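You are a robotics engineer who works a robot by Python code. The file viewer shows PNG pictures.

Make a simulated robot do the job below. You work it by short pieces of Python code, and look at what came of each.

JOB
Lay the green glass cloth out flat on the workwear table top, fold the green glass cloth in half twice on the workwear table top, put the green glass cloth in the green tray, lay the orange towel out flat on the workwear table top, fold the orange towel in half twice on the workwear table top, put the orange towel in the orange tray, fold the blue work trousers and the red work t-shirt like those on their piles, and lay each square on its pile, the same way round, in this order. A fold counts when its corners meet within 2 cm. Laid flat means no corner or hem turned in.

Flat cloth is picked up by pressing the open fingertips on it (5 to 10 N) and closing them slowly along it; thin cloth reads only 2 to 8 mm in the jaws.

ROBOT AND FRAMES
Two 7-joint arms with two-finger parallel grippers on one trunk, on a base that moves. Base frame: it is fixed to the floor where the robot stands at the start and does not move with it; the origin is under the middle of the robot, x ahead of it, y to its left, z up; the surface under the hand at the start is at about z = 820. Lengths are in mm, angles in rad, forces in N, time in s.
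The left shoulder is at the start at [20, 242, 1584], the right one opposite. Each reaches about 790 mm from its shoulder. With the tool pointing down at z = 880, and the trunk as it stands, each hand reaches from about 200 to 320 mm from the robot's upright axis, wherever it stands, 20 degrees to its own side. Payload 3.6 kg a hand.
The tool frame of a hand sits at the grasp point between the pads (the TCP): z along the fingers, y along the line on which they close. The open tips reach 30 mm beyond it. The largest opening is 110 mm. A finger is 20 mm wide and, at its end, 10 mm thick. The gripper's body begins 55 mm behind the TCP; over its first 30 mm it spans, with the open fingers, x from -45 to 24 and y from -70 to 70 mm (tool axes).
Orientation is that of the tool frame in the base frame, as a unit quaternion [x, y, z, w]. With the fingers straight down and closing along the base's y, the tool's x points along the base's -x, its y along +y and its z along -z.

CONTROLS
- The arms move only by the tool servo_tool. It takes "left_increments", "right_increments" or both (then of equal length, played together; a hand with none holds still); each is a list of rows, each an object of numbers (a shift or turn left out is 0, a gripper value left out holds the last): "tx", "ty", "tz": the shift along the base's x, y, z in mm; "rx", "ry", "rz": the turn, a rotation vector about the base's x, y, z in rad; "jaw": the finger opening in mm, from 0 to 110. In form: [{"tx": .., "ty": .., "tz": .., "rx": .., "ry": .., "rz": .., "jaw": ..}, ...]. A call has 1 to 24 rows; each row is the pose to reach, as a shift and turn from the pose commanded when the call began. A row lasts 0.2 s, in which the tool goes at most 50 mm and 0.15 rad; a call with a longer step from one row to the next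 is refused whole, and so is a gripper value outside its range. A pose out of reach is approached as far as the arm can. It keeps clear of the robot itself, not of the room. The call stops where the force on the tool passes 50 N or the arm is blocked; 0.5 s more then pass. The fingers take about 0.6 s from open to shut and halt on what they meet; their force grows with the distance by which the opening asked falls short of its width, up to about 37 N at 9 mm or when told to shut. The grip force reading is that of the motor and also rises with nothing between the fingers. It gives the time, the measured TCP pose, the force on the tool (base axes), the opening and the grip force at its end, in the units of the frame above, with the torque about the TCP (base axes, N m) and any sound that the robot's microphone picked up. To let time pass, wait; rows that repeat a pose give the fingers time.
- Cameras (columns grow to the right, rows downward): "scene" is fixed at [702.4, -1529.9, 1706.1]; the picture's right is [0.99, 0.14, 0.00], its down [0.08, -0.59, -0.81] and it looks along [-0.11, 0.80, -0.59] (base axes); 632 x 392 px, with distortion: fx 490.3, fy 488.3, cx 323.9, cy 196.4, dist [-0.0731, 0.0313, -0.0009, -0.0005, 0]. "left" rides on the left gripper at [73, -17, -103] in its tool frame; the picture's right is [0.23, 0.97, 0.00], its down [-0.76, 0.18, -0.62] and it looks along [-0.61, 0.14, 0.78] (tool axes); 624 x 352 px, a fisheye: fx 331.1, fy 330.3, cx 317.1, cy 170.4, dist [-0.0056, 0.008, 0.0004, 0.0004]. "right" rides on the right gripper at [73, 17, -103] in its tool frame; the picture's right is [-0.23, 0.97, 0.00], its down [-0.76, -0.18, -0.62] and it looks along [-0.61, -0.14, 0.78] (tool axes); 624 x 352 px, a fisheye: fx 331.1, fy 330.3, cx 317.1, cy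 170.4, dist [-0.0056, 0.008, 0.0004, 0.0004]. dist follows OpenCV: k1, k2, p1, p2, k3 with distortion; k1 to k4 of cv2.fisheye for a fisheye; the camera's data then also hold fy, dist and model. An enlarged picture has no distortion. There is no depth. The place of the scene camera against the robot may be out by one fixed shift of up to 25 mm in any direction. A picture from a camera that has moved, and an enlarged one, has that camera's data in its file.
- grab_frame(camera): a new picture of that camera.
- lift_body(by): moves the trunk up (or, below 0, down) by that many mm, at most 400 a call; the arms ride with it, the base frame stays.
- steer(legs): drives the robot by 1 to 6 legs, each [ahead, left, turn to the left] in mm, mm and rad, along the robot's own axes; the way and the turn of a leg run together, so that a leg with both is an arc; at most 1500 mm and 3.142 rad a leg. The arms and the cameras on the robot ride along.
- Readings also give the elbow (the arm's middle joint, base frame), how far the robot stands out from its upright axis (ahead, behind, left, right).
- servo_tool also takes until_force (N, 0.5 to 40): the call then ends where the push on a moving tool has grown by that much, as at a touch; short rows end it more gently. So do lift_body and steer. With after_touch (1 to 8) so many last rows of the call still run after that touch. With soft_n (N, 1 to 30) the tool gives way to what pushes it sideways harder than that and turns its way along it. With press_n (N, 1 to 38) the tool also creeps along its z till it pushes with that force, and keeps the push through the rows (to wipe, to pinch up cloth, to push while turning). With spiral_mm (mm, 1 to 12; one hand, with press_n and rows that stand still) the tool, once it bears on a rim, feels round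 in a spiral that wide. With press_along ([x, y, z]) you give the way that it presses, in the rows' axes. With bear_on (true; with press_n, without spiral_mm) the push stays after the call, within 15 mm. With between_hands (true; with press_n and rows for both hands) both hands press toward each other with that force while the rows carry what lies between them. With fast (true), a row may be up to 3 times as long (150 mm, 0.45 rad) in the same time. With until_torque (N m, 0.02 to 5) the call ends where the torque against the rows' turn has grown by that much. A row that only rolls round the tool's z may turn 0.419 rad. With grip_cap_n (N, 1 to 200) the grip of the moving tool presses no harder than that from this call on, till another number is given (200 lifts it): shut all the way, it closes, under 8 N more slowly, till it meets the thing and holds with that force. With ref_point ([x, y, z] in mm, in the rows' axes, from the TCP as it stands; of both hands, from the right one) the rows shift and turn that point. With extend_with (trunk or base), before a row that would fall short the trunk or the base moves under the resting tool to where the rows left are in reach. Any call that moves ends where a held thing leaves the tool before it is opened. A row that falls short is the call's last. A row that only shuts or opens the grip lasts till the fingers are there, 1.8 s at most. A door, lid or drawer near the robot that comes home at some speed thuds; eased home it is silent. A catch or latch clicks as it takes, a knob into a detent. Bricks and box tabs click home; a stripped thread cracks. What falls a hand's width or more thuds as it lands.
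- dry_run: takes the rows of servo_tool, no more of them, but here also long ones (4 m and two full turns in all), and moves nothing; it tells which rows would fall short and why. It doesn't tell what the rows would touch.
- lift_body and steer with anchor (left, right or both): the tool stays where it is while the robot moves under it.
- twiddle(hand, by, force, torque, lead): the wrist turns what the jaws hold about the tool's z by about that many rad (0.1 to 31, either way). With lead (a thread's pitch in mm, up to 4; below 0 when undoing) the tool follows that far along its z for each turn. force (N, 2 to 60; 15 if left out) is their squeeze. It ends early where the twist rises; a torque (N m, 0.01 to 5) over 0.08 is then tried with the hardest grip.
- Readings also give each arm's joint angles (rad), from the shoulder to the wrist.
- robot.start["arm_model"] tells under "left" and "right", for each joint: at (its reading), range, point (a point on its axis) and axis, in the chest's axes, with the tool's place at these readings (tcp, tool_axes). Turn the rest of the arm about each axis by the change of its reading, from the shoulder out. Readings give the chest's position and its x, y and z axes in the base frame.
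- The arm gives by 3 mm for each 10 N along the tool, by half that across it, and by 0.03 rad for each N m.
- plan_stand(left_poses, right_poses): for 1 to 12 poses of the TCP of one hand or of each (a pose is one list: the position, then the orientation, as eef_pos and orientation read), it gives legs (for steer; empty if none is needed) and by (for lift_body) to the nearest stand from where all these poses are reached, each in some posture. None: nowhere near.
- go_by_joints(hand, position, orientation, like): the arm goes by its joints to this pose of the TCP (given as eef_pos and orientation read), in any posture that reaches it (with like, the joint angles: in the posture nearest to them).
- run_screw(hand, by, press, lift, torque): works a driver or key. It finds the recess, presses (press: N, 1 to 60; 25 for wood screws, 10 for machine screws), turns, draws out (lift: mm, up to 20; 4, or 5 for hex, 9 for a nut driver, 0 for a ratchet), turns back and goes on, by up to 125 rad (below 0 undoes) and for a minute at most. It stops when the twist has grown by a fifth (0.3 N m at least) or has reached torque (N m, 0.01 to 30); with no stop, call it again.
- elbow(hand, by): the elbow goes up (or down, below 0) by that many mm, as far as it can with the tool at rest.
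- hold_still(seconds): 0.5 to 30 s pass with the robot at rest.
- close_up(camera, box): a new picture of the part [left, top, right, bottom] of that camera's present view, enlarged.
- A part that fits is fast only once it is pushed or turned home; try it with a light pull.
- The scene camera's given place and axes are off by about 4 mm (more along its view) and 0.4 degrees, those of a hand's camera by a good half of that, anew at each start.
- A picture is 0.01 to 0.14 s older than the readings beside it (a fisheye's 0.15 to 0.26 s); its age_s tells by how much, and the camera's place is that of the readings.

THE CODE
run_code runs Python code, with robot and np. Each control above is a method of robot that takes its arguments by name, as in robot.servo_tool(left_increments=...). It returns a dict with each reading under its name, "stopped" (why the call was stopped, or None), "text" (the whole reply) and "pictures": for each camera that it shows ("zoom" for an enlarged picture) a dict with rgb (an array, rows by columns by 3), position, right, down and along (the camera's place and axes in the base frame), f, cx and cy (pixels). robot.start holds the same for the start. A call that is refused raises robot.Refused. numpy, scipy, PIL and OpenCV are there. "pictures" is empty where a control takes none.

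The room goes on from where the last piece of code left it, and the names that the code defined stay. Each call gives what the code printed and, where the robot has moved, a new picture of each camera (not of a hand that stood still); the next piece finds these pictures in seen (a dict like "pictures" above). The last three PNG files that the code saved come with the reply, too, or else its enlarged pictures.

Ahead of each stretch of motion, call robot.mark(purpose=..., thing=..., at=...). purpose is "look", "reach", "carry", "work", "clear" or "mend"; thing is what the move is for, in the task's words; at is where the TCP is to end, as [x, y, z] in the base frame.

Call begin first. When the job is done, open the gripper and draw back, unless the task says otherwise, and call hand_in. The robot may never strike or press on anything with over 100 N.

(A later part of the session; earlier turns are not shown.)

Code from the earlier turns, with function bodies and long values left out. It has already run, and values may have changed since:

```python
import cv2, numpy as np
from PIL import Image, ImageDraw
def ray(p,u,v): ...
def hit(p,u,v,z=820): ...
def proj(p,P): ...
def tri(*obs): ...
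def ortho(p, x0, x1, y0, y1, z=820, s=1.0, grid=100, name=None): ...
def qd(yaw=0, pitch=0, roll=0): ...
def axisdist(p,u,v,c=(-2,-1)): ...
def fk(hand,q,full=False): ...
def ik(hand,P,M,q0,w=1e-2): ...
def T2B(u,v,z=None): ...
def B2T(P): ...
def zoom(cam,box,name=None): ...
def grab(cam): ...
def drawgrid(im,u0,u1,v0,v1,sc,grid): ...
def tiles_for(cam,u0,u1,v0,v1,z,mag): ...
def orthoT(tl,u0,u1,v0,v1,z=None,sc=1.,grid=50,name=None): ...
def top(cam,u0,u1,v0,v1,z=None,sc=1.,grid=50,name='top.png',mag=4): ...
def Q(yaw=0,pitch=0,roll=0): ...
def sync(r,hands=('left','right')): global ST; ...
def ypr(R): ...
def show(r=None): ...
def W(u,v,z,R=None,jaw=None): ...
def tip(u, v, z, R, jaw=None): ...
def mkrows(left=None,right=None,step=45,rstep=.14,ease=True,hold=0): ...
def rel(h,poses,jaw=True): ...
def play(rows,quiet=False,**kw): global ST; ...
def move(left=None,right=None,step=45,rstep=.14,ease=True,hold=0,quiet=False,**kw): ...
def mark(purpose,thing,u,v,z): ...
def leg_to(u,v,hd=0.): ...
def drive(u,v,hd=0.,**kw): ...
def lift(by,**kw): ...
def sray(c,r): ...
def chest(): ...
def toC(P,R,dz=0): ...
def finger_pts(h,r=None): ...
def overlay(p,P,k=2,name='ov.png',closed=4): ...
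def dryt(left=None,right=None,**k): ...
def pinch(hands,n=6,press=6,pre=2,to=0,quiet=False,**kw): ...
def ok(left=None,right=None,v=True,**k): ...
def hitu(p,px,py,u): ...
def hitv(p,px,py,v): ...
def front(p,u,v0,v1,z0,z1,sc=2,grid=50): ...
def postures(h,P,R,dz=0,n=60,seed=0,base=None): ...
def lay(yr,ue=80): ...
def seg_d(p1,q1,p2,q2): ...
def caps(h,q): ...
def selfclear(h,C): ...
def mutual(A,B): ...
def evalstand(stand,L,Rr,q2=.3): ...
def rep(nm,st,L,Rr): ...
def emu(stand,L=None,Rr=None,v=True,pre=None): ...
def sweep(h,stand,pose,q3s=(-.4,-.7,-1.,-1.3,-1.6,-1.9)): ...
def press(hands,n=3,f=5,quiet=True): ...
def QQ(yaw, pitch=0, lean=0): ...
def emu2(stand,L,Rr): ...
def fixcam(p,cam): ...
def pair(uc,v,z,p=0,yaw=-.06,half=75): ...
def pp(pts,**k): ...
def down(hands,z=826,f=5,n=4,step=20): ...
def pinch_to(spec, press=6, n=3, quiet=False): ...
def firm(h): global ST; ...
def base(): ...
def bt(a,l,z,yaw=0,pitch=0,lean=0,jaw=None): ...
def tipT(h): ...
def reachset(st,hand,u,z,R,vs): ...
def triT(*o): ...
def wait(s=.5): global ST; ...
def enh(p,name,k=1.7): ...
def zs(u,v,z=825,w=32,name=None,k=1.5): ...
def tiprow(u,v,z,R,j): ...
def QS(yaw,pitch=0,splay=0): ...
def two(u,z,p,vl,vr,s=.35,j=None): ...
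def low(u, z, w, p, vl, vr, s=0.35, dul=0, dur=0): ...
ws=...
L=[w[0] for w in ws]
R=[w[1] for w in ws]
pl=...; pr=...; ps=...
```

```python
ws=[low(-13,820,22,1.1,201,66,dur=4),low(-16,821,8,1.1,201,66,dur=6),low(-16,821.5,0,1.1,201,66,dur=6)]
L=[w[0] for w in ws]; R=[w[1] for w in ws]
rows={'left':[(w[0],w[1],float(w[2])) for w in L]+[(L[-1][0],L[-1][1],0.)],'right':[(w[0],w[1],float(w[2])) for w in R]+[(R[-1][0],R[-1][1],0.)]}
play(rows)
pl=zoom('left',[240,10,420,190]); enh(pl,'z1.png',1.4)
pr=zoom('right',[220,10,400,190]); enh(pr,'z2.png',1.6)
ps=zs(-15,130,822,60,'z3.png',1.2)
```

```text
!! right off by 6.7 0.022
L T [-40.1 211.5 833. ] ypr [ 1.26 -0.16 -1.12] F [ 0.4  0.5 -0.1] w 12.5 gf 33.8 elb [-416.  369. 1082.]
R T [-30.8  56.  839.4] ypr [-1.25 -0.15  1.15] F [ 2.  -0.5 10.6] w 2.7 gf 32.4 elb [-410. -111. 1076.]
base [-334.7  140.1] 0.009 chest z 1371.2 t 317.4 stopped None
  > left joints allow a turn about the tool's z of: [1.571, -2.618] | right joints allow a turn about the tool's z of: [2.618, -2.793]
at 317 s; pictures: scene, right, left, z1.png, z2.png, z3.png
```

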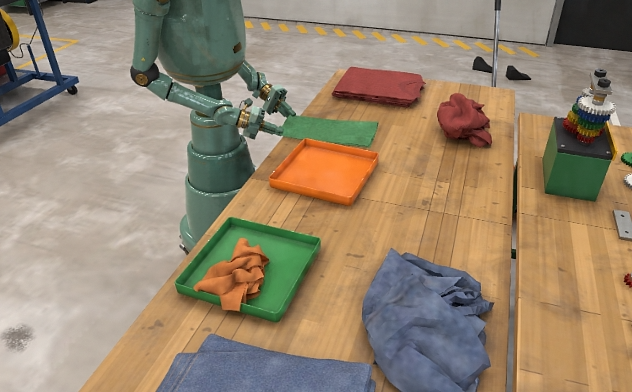

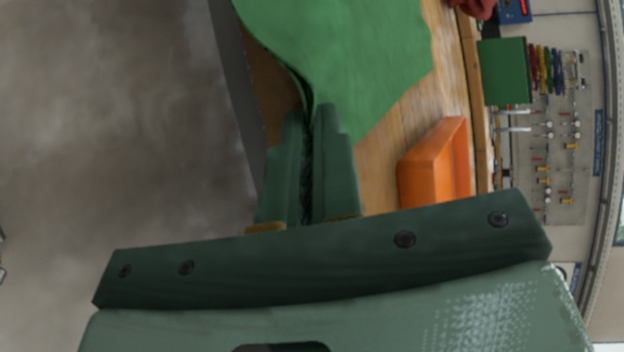

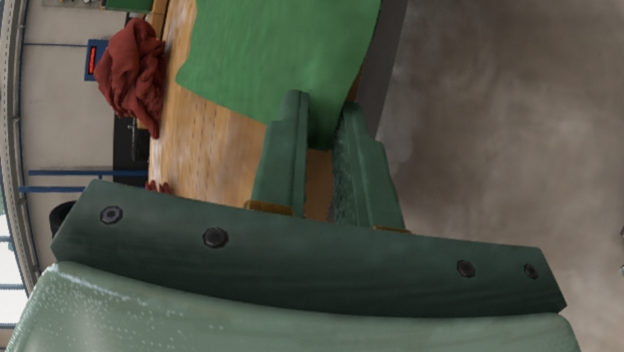

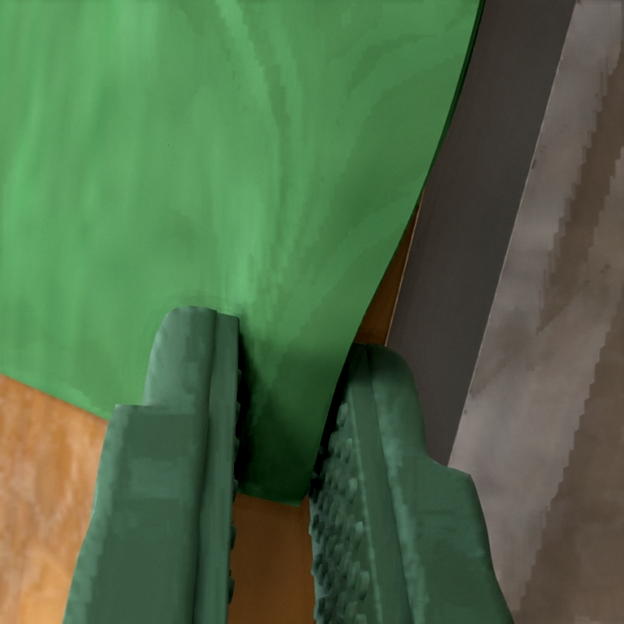

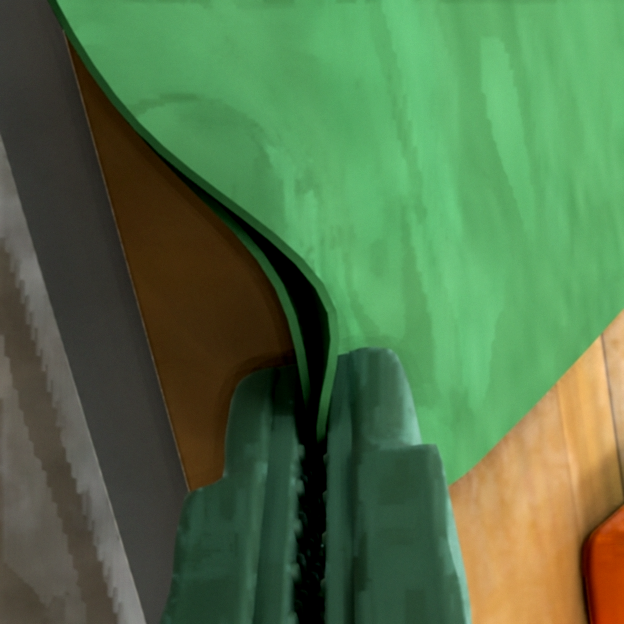

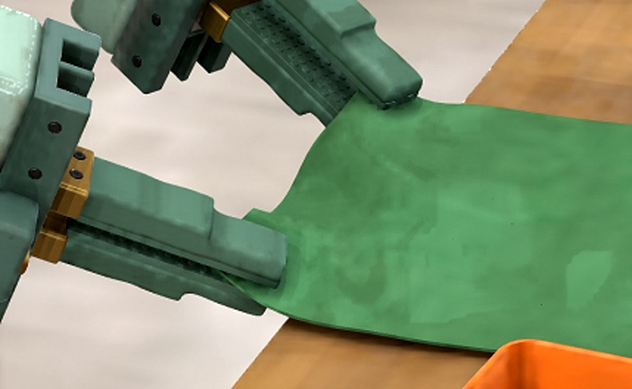

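```python
mark('work','green glass cloth',302,201,858)
ws=[two(-8,845,1.0,201,66),two(20,880,.75,201,66),two(58,912,.4,202,66)]
L=[w[0] for w in ws]; R=[w[1] for w in ws]
if ok(L,R):
    move(L,R,step=25)
    top('scene',-60,440,-40,440,sc=2,name='z1.png')
    ps=zs(60,130,860,90,'z2.png',1.2)
```

```text
L T [ 50.2 211.1 938.5] ypr [ 1.43 -0.32 -0.42] F [-0.3  0.4 -0.1] w 11.6 gf 29.1 elb [-295.  357. 1059.]
R T [ 44.7  55.4 934.5] ypr [-1.43 -0.33  0.4 ] F [0.6 0.  0. ] w 2.8 gf 31.8 elb [-300.  -79. 1059.]
base [-334.7  140.1] 0.009 chest z 1371.2 t 319.7 stopped None
  > left joints allow a turn about the tool's z of: [6.283, 0.0] | right joints allow a turn about the tool's z of: [0.0, -6.283]
at 320 s; pictures: scene, right, left, z1.png, z2.png
```

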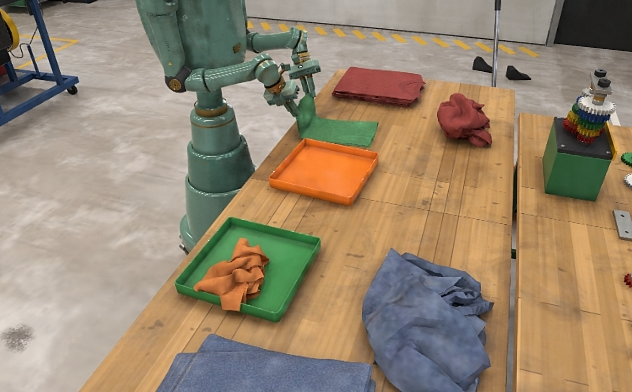

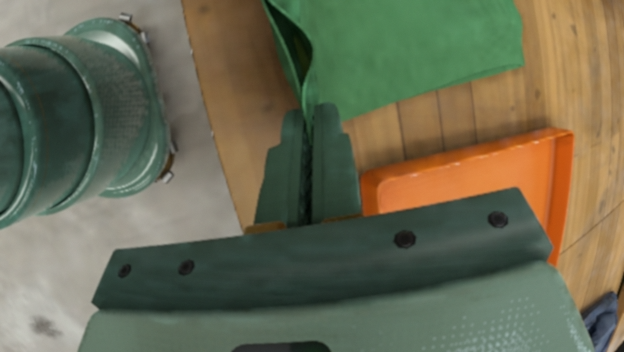

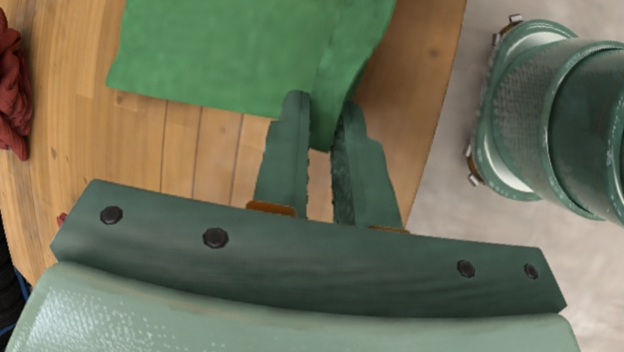

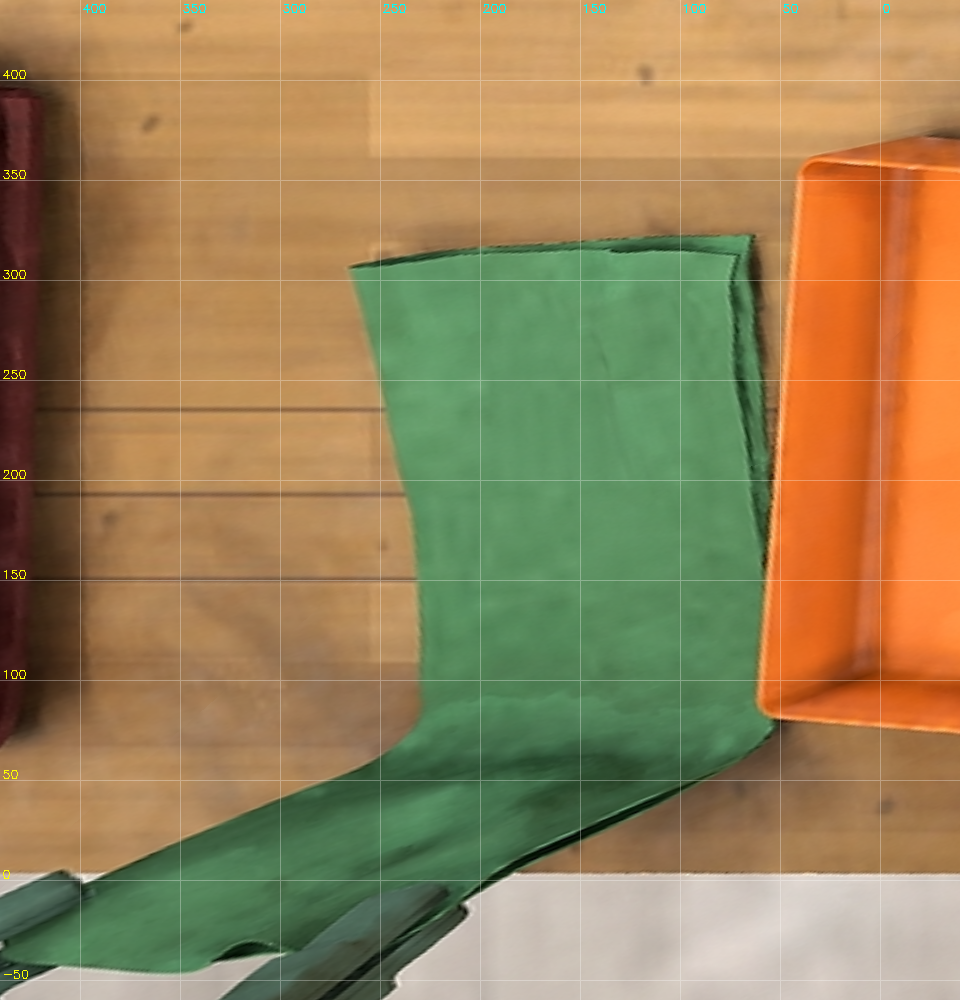

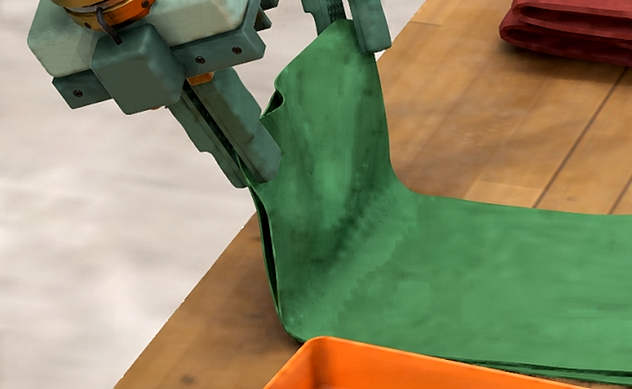

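```python
show()
ws=[two(195,912,.4,211,75),two(245,870,.25,217,79),two(280,842,.15,220,81),two(298,830,.1,221,81),two(318,840,.15,221,81)]
if emu2((-200,148,0,1372),[w[0] for w in ws],[w[1] for w in ws]):
    bu,bv,hd=base()
    drive(bu+133,bv+8,hd)
    top('scene',-60,440,-40,440,sc=2,name='z1.png')
    ps=zs(190,130,860,100,'z2.png',1.2)
```

```text
L T [ 50.2 211.1 938.5] ypr [ 1.43 -0.32 -0.42] F [-0.3  0.4 -0.1] w 11.6 gf 29.1 elb [-295.  357. 1059.]
R T [ 44.7  55.4 934.5] ypr [-1.43 -0.33  0.4 ] F [0.6 0.  0. ] w 2.8 gf 31.8 elb [-300.  -79. 1059.]
base [-334.7  140.1] 0.009 chest z 1371.2 t 319.7 stopped None
  > left joints allow a turn about the tool's z of: [6.283, 0.0] | right joints allow a turn about the tool's z of: [0.0, -6.283]
(-200, 148, 0, 1372) every row is in reach;
L T [181.9 219.5 936.7] ypr [ 1.43 -0.32 -0.42] F [-0.5 -0.4 -0.3] w 11.6 gf 28.8 elb [-155.  379. 1056.]
R T [178.4  61.3 932.6] ypr [-1.43 -0.33  0.4 ] F [-0.1  0.2 -0.2] w 2.8 gf 31.7 elb [-162.  -92. 1059.]
base [-200.3  142.5] 0.0 chest z 1372.8 t 322.9 stopped None
at 323 s; pictures: scene, right, left, z1.png, z2.png
```

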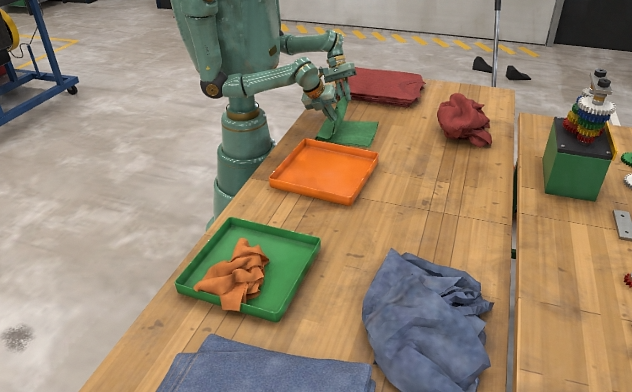

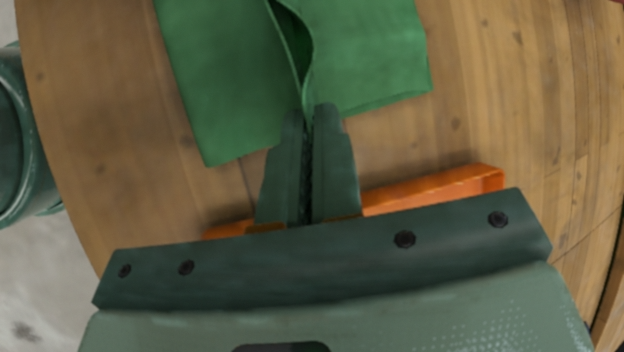

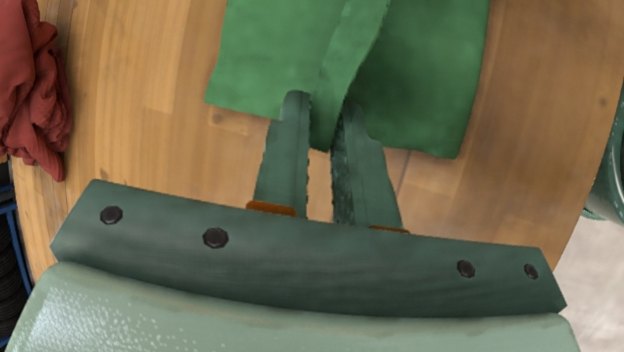

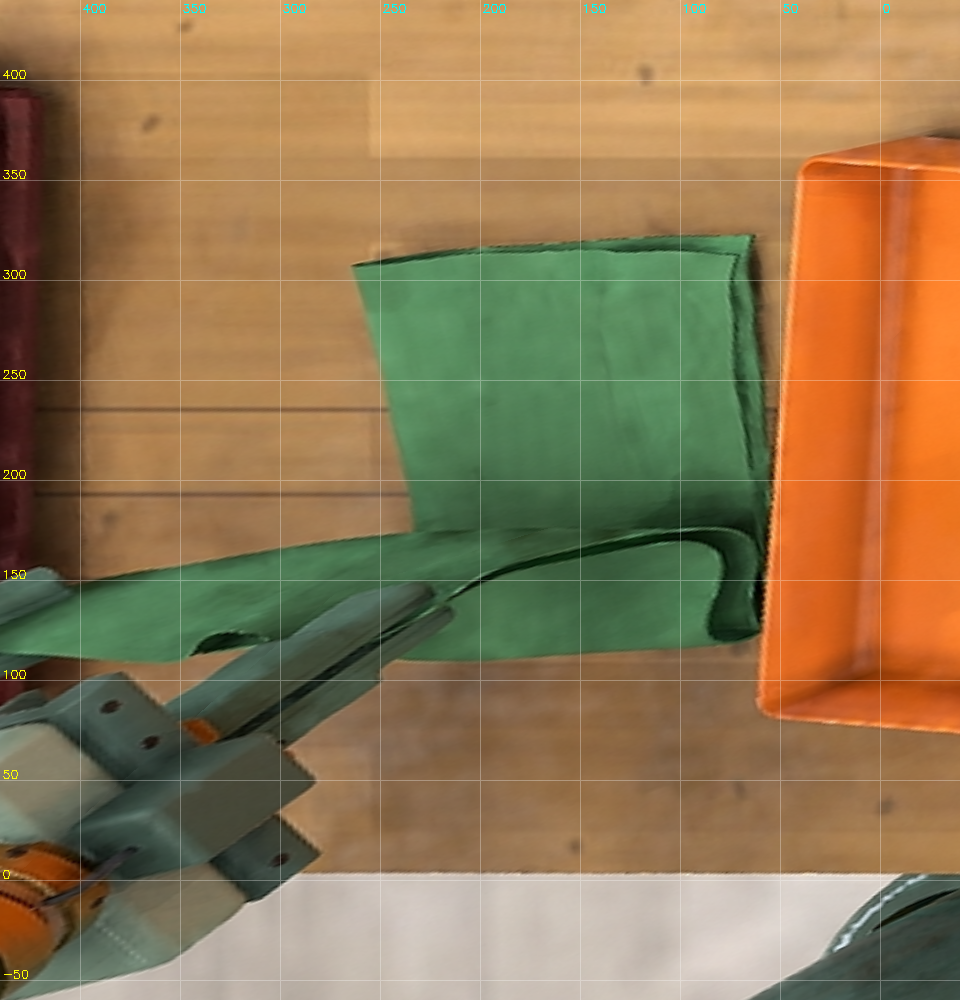

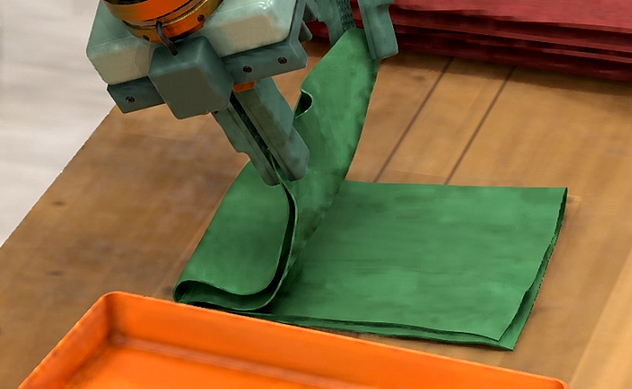

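```python
pl=grab('left'); pr=grab('right')
print('far-left',B2T(hit(pl,205,100,830)).round(1),'far-right',B2T(hit(pr,432,92,822)).round(1),'fold L',B2T(hit(pl,457,158,826)).round(1),'fold R',B2T(hit(pr,207,167,826)).round(1))
ws=[two(235,872,.25,215,76),two(268,846,.12,219,79),two(285,835,.05,221,80)]
L=[w[0] for w in ws]; R=[w[1] for w in ws]
if ok(L,R):
    move(L,R,step=22,hold=1)
    top('scene',80,380,0,300,sc=3,name='z1.png')
    ps=zs(250,140,835,80,'z2.png',1.2)
```

```text
far-left [318.7 231.3 830. ] far-right [314.9  57.3 822. ] fold L [116.9 223.8 826. ] fold R [125.9  46.6 826. ]
L T [285.6 232.3 863.3] ypr [ 1.55 -0.35 -0.05] F [-0.1 -1.4  0.4] w 11.4 gf 28.6 elb [   1.  358. 1109.]
R T [283.9  71.  862.5] ypr [-1.55 -0.35  0.05] F [-0.3  0.1  2.3] w 2.7 gf 31.0 elb [   3.  -61. 1110.]
base [-200.6  142.6] 0.0 chest z 1372.7 t 325.1 stopped None
  > left joints allow a turn about the tool's z of: [5.411, -0.873] | right joints allow a turn about the tool's z of: [0.873, -5.411]
at 325 s; pictures: scene, right, left, z1.png, z2.png
```

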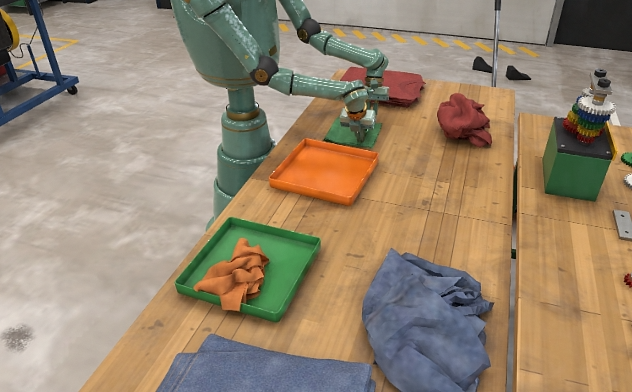

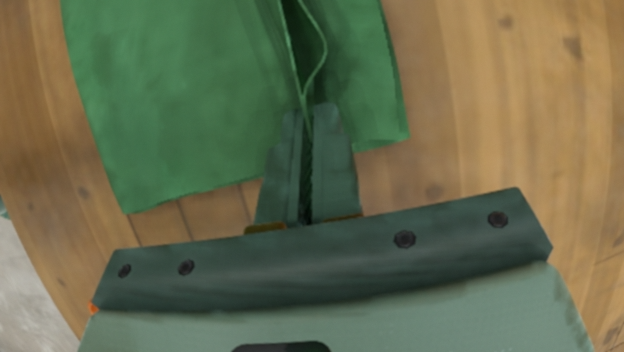

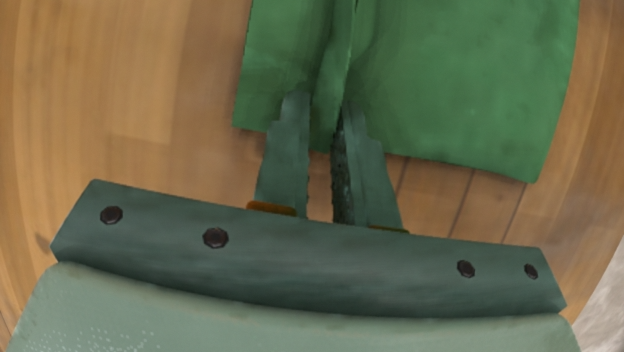

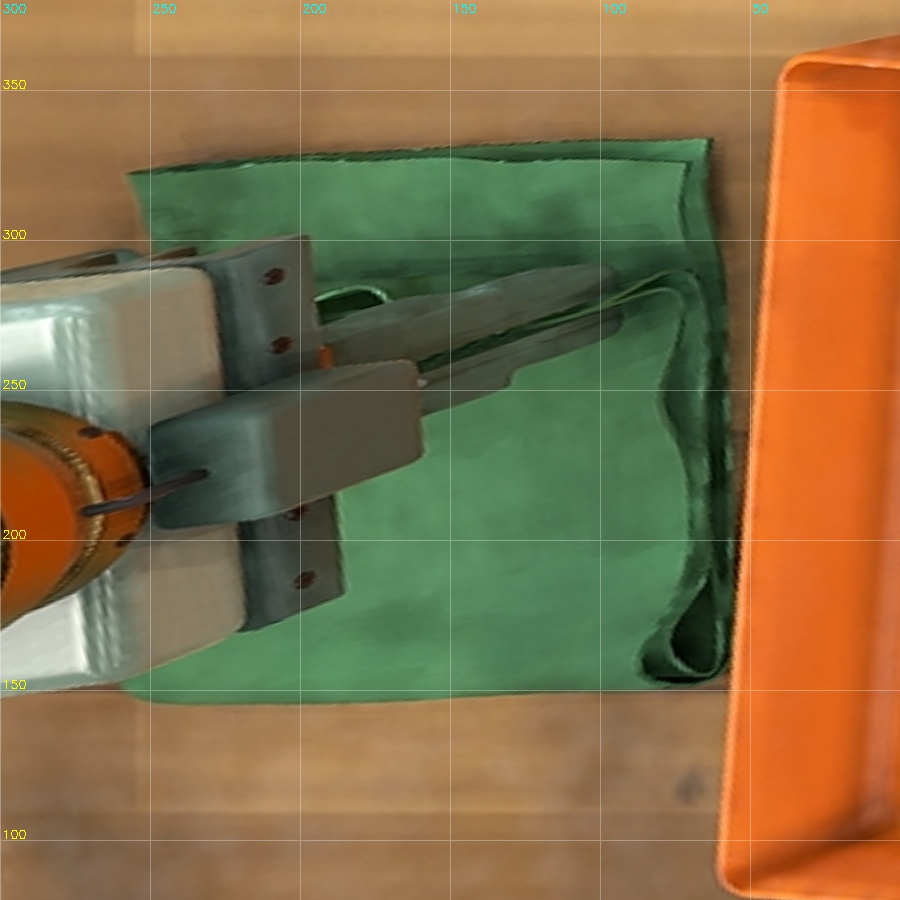

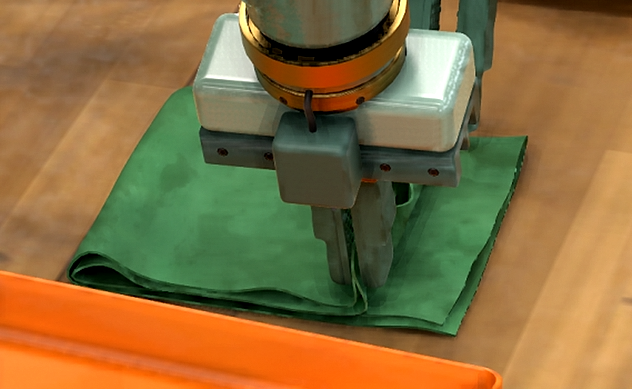

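```python
ws=[two(288,839,.05,221,80),two(300,838,.05,221,80)]
L=[w[0] for w in ws]; R=[w[1] for w in ws]
move(L,R,step=7,hold=1)
top('scene',80,380,0,300,sc=3,name='z1.png')
ps=zs(250,140,835,80,'z2.png',1.2)
a=orthoT(tiles_for('left',120,380,140,280,828,2),120,380,140,280,828,3,20); b=orthoT(tiles_for('right',120,380,20,160,824,2),120,380,20,160,824,3,20)
Image.fromarray(np.hstack([a,b])).save('z3.png')
```

```text
L T [301.2 231.1 867.2] ypr [ 1.55 -0.35 -0.05] F [-0.6 -0.3 -0.4] w 11.4 gf 28.6 elb [  18.  355. 1124.]
R T [297.6  69.2 866. ] ypr [-1.55 -0.35  0.05] F [-0.1 -0.  -0.1] w 2.7 gf 31.3 elb [  16.  -60. 1123.]
base [-200.5  142.6] 0.0 chest z 1372.6 t 326.2 stopped None
  > left joints allow a turn about the tool's z of: [5.236, -0.873] | right joints allow a turn about the tool's z of: [0.873, -5.236]
at 326 s; pictures: scene, right, left, z1.png, z2.png, z3.png
```

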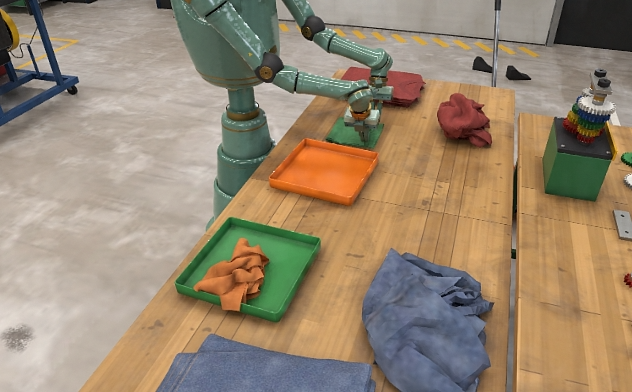

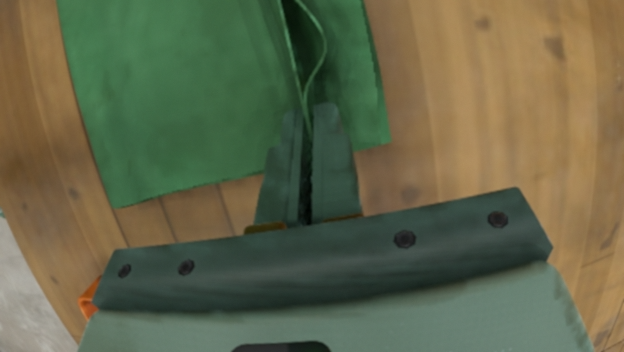

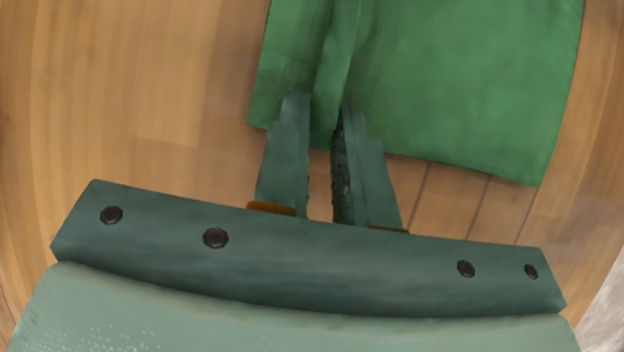

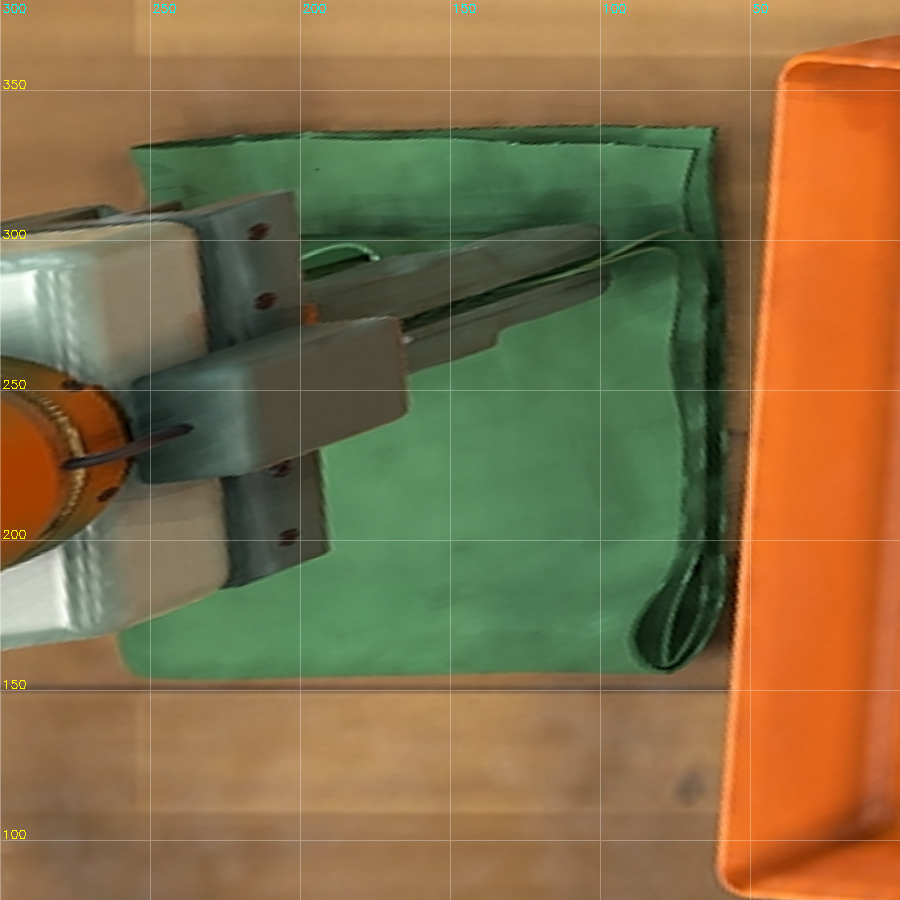

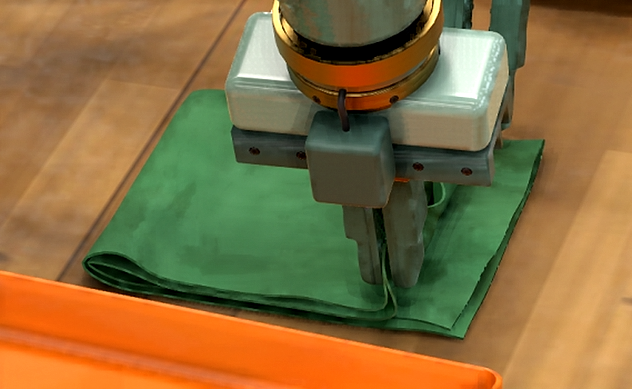

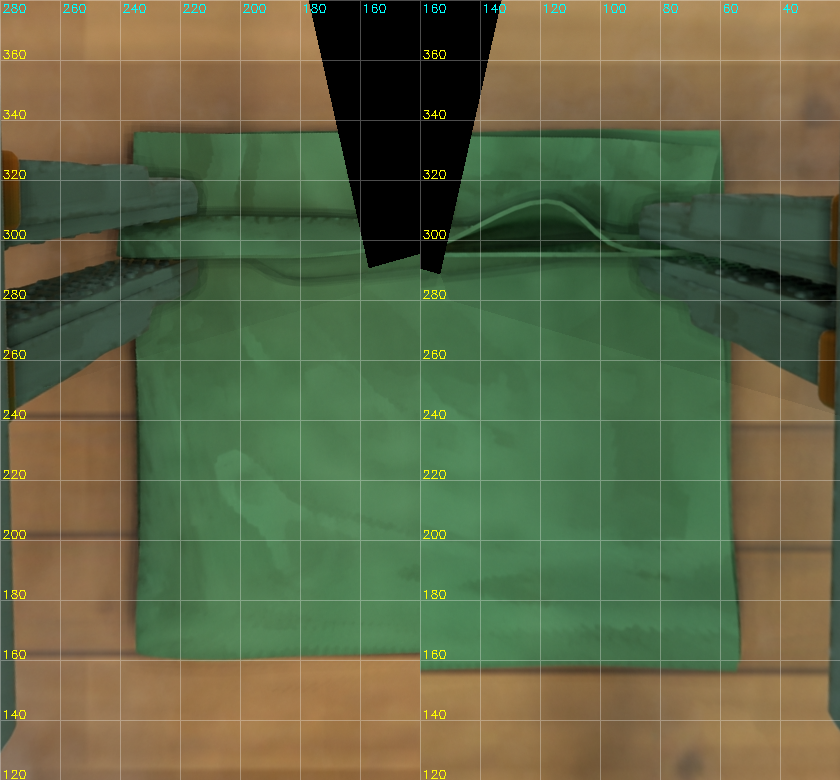

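```python
mark('clear','green glass cloth',335,231,890)
ws=[two(311,838,.05,221,80,j=30),two(325,837,.05,221,80,j=30),two(338,838,.05,221,80,j=30),two(336,865,.1,223,78,j=30)]
L=[w[0] for w in ws]; R=[w[1] for w in ws]
if ok(L,R):
    move(L,R,step=10,hold=2)
    top('scene',80,380,0,300,sc=3,name='z1.png')
    ps=zs(250,140,835,80,'z2.png',1.2)
    a=orthoT(tiles_for('left',120,380,140,280,828,2),120,380,140,280,828,3,20); b=orthoT(tiles_for('right',120,380,20,160,824,2),120,380,20,160,824,3,20)
    Image.fromarray(np.hstack([a,b])).save('z3.png')
```

```text
L T [335.1 234.2 893.8] ypr [ 1.53 -0.35 -0.1 ] F [-0.8 -0.2  0.6] w 30.5 gf 0.2 elb [  39.  354. 1143.]
R T [332.1  67.7 893.6] ypr [-1.53 -0.35  0.1 ] F [ 0.6 -0.9  0.9] w 29.5 gf 0.1 elb [  40.  -55. 1142.]
base [-200.5  142.6] 0.0 chest z 1372.6 t 328.6 stopped None
  > left joints allow a turn about the tool's z of: [5.236, -1.047] | right joints allow a turn about the tool's z of: [1.047, -5.236]
at 329 s; pictures: scene, right, left, z1.png, z2.png, z3.png
```

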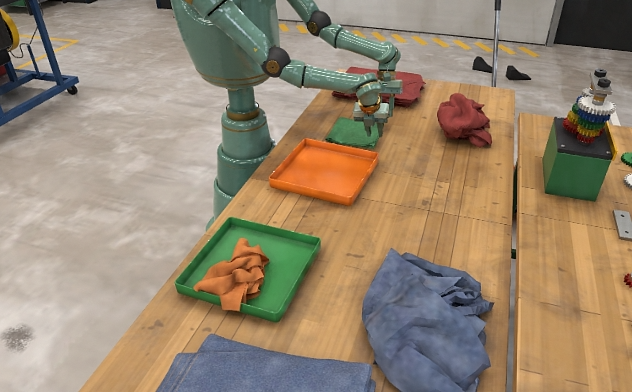

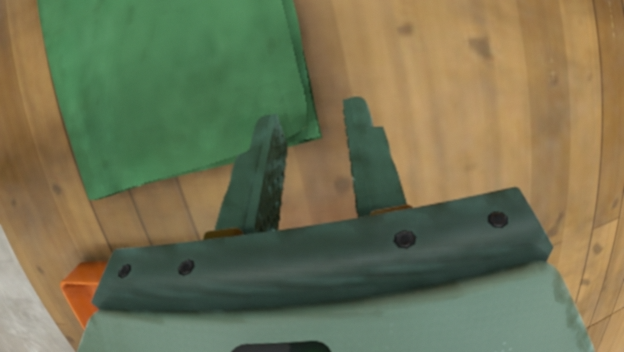

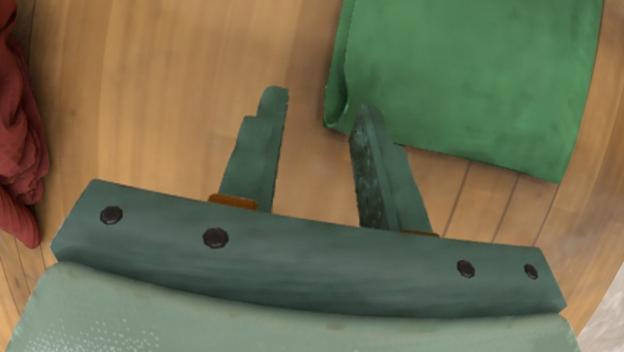

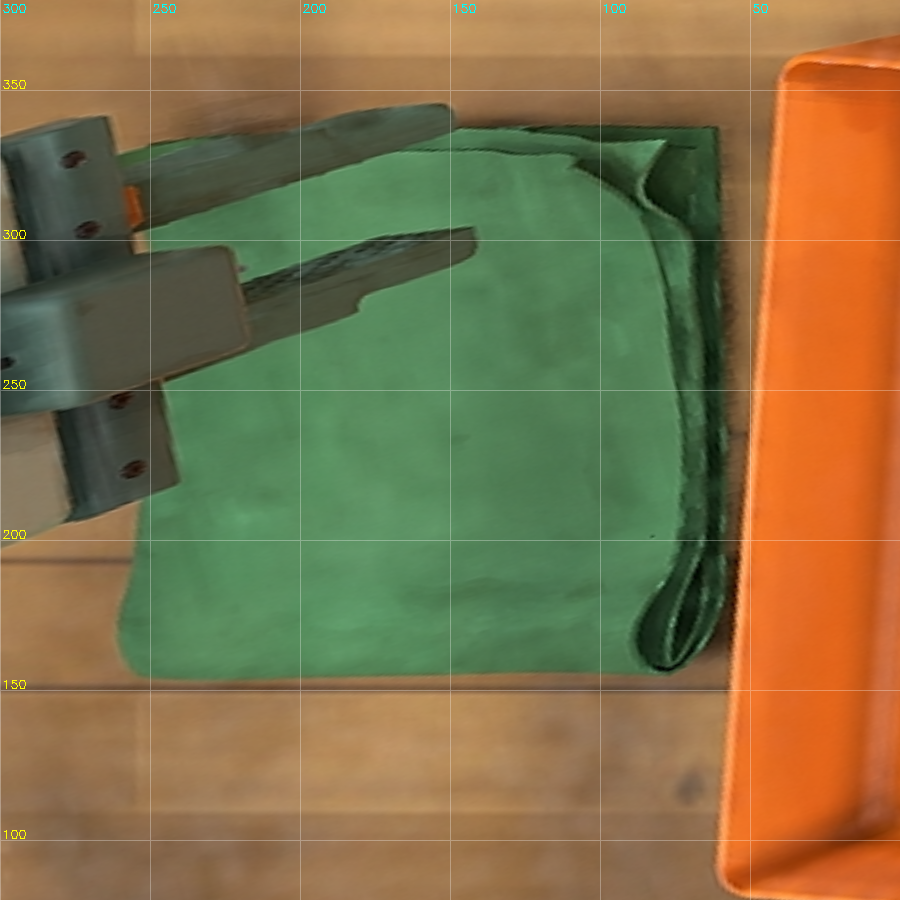

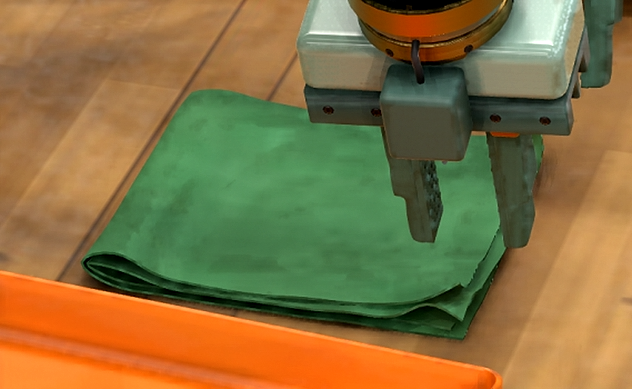

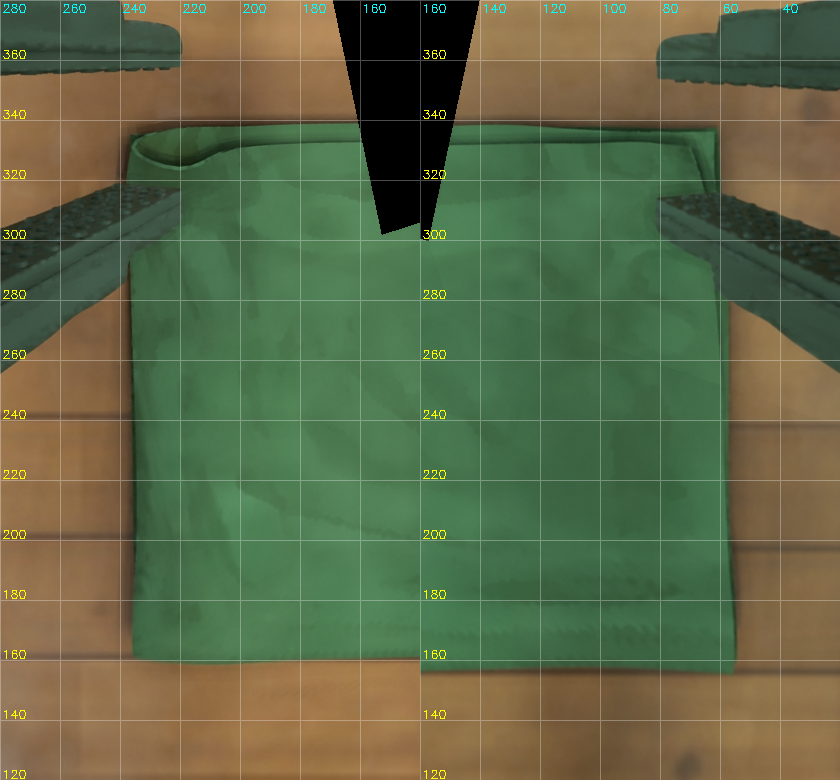

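```python
mark('work','green glass cloth',320,77,855)
L=[tip(300,270,890,QS(1.5,.1,-.3),30)]
R=[tip(305,88,858,QS(-1.57,.03,.1),0),tip(309,85,834,QS(-1.57,0,0),0),tip(319,77,827.5,QS(-1.57,0,0),0)]
if ok(L,R):
    move(L,R,step=14,quiet=True)
    press(['right'],n=9,f=9,quiet=False)
    ps=zs(300,90,830,50,'z1.png',1.3)
    mark('clear','green glass cloth',300,60,920)
    move(None,[tip(318,77,845,QS(-1.57,0,0),0),tip(290,60,895,QS(-1.5,.1,0),0)],step=25,hold=2)
    ps=zs(300,90,830,50,'z2.png',1.3)
    top('scene',80,380,0,300,sc=3,name='z3.png')
```

```text
4 rows: right hand would fall short: row 4 (row 4: the arm is stretched; short by 8.0 mm and 0.017 rad; the last pose is in reach with the trunk moved by -100.0 mm; with extend_with the robot looks for a place from which the rows are in reach)
at 329 s; pictures: scene
```

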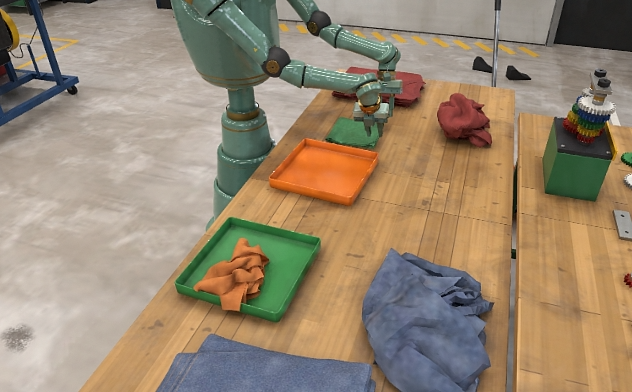

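```python
Rr=QS(-1.57,.09,.08)
L=[tip(300,270,890,QS(1.5,.1,-.3),30)]
R=[tip(305,88,858,QS(-1.57,.09,.15),0),tip(310,85,835,Rr,0),tip(321,77,828.5,Rr,0)]
if ok(L,R):
    move(L,R,step=14,quiet=True)
    press(['right'],n=9,f=9,quiet=False)
    ps=zs(300,90,830,50,'z1.png',1.3)
    mark('clear','green glass cloth',290,60,925)
    move(None,[tip(320,77,845,Rr,0),tip(290,60,895,QS(-1.5,.1,0),0)],step=25,hold=2)
    ps=zs(300,90,830,50,'z2.png',1.3)
    top('scene',80,380,0,300,sc=3,name='z3.png')
```

```text
L T [299.8 280.3 921.4] ypr [ 1.47 -0.29 -0.13] F [0.5 1.1 0. ] w 30.5 gf 0.0 elb [  -3.  383. 1105.]
R T [319.1  76.6 855.1] ypr [-1.56 -0.08  0.09] F [-2.1 -1.5  8.9] w 0.0 gf 28.3 elb [  57.  -29. 1161.]
base [-200.5  142.5] 0.0 chest z 1373.1 t 332.8 stopped None
  > right joints allow a turn about the tool's z of: [0.873, -5.411]
L T [298.9 280.2 919.1] ypr [ 1.47 -0.29 -0.13] F [-0.3 -0.6  0. ] w 30.5 gf 0.1 elb [  -3.  383. 1105.]
R T [288.8  59.8 922. ] ypr [-1.51  0.    0.1 ] F [ 0.1 -1.3 -1.1] w 0.0 gf 28.9 elb [  -4.  -33. 1112.]
base [-200.5  142.6] 0.0 chest z 1372.4 t 334.3 stopped None
  > right joints allow a turn about the tool's z of: [0.175, -5.934]
at 334 s; pictures: scene, right, left, z1.png, z2.png, z3.png
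```

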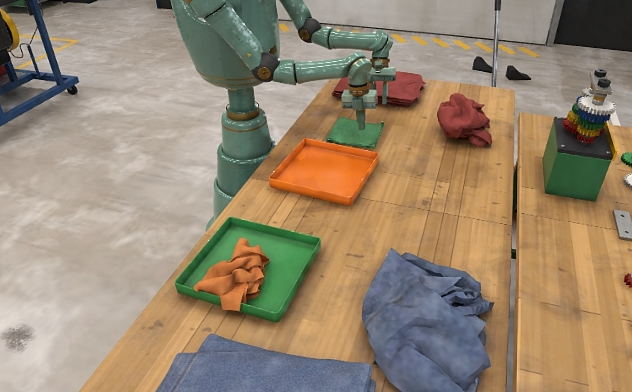

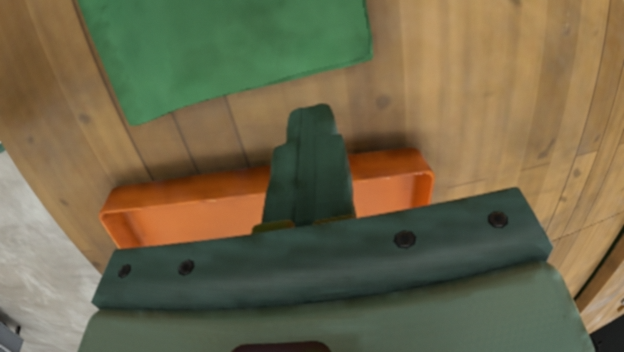

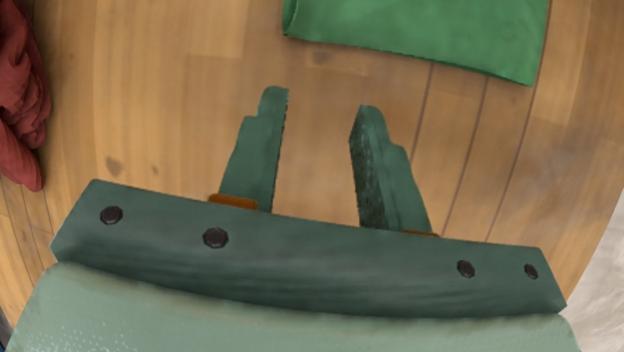

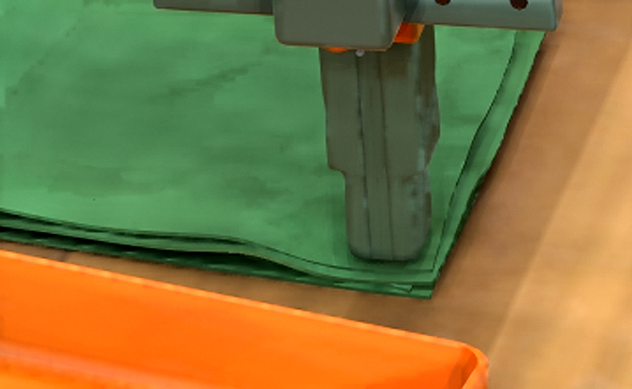

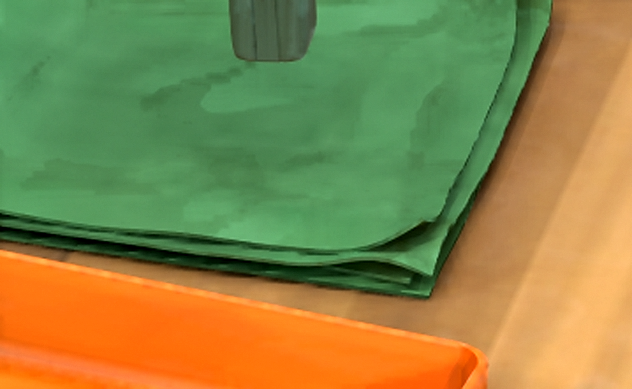

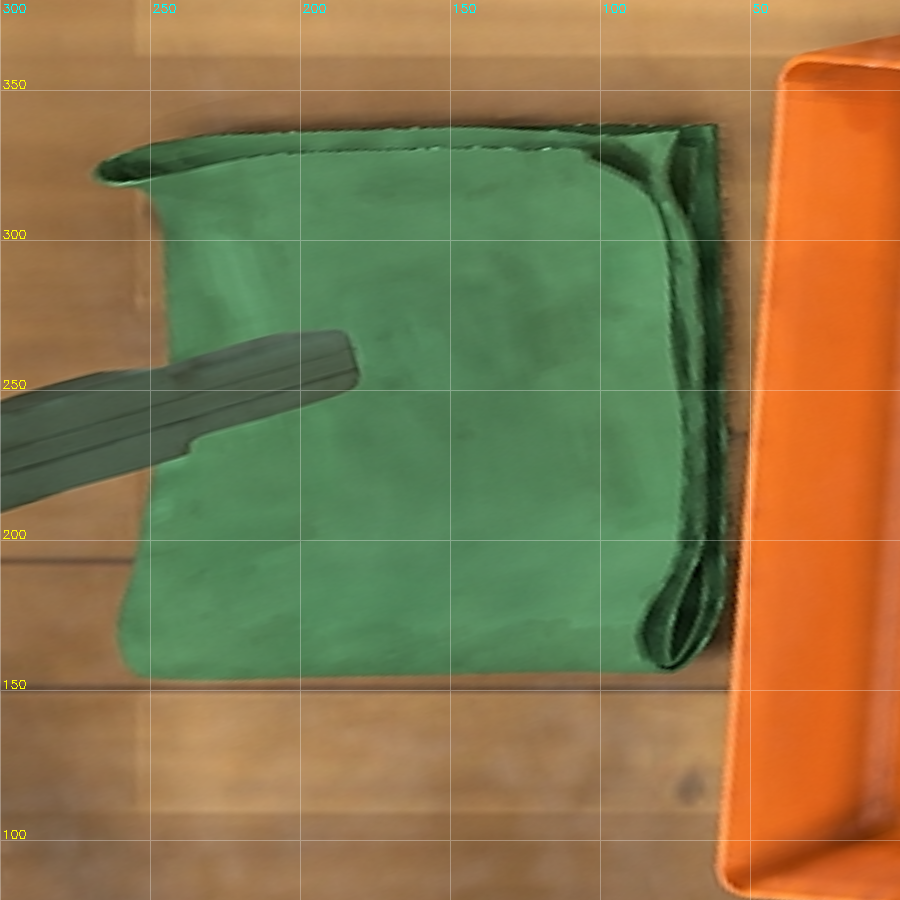

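```python
pr=zoom('right',[320,10,420,110]); enh(pr,'z3.png',1.6)
ps=zs(160,-650,850,110,'z1.png',1.15)
top('scene',20,350,-820,-440,z=840,sc=3,name='z2.png',mag=6);
```

```text
at 334 s; pictures: z3.png, z1.png, z2.png
```

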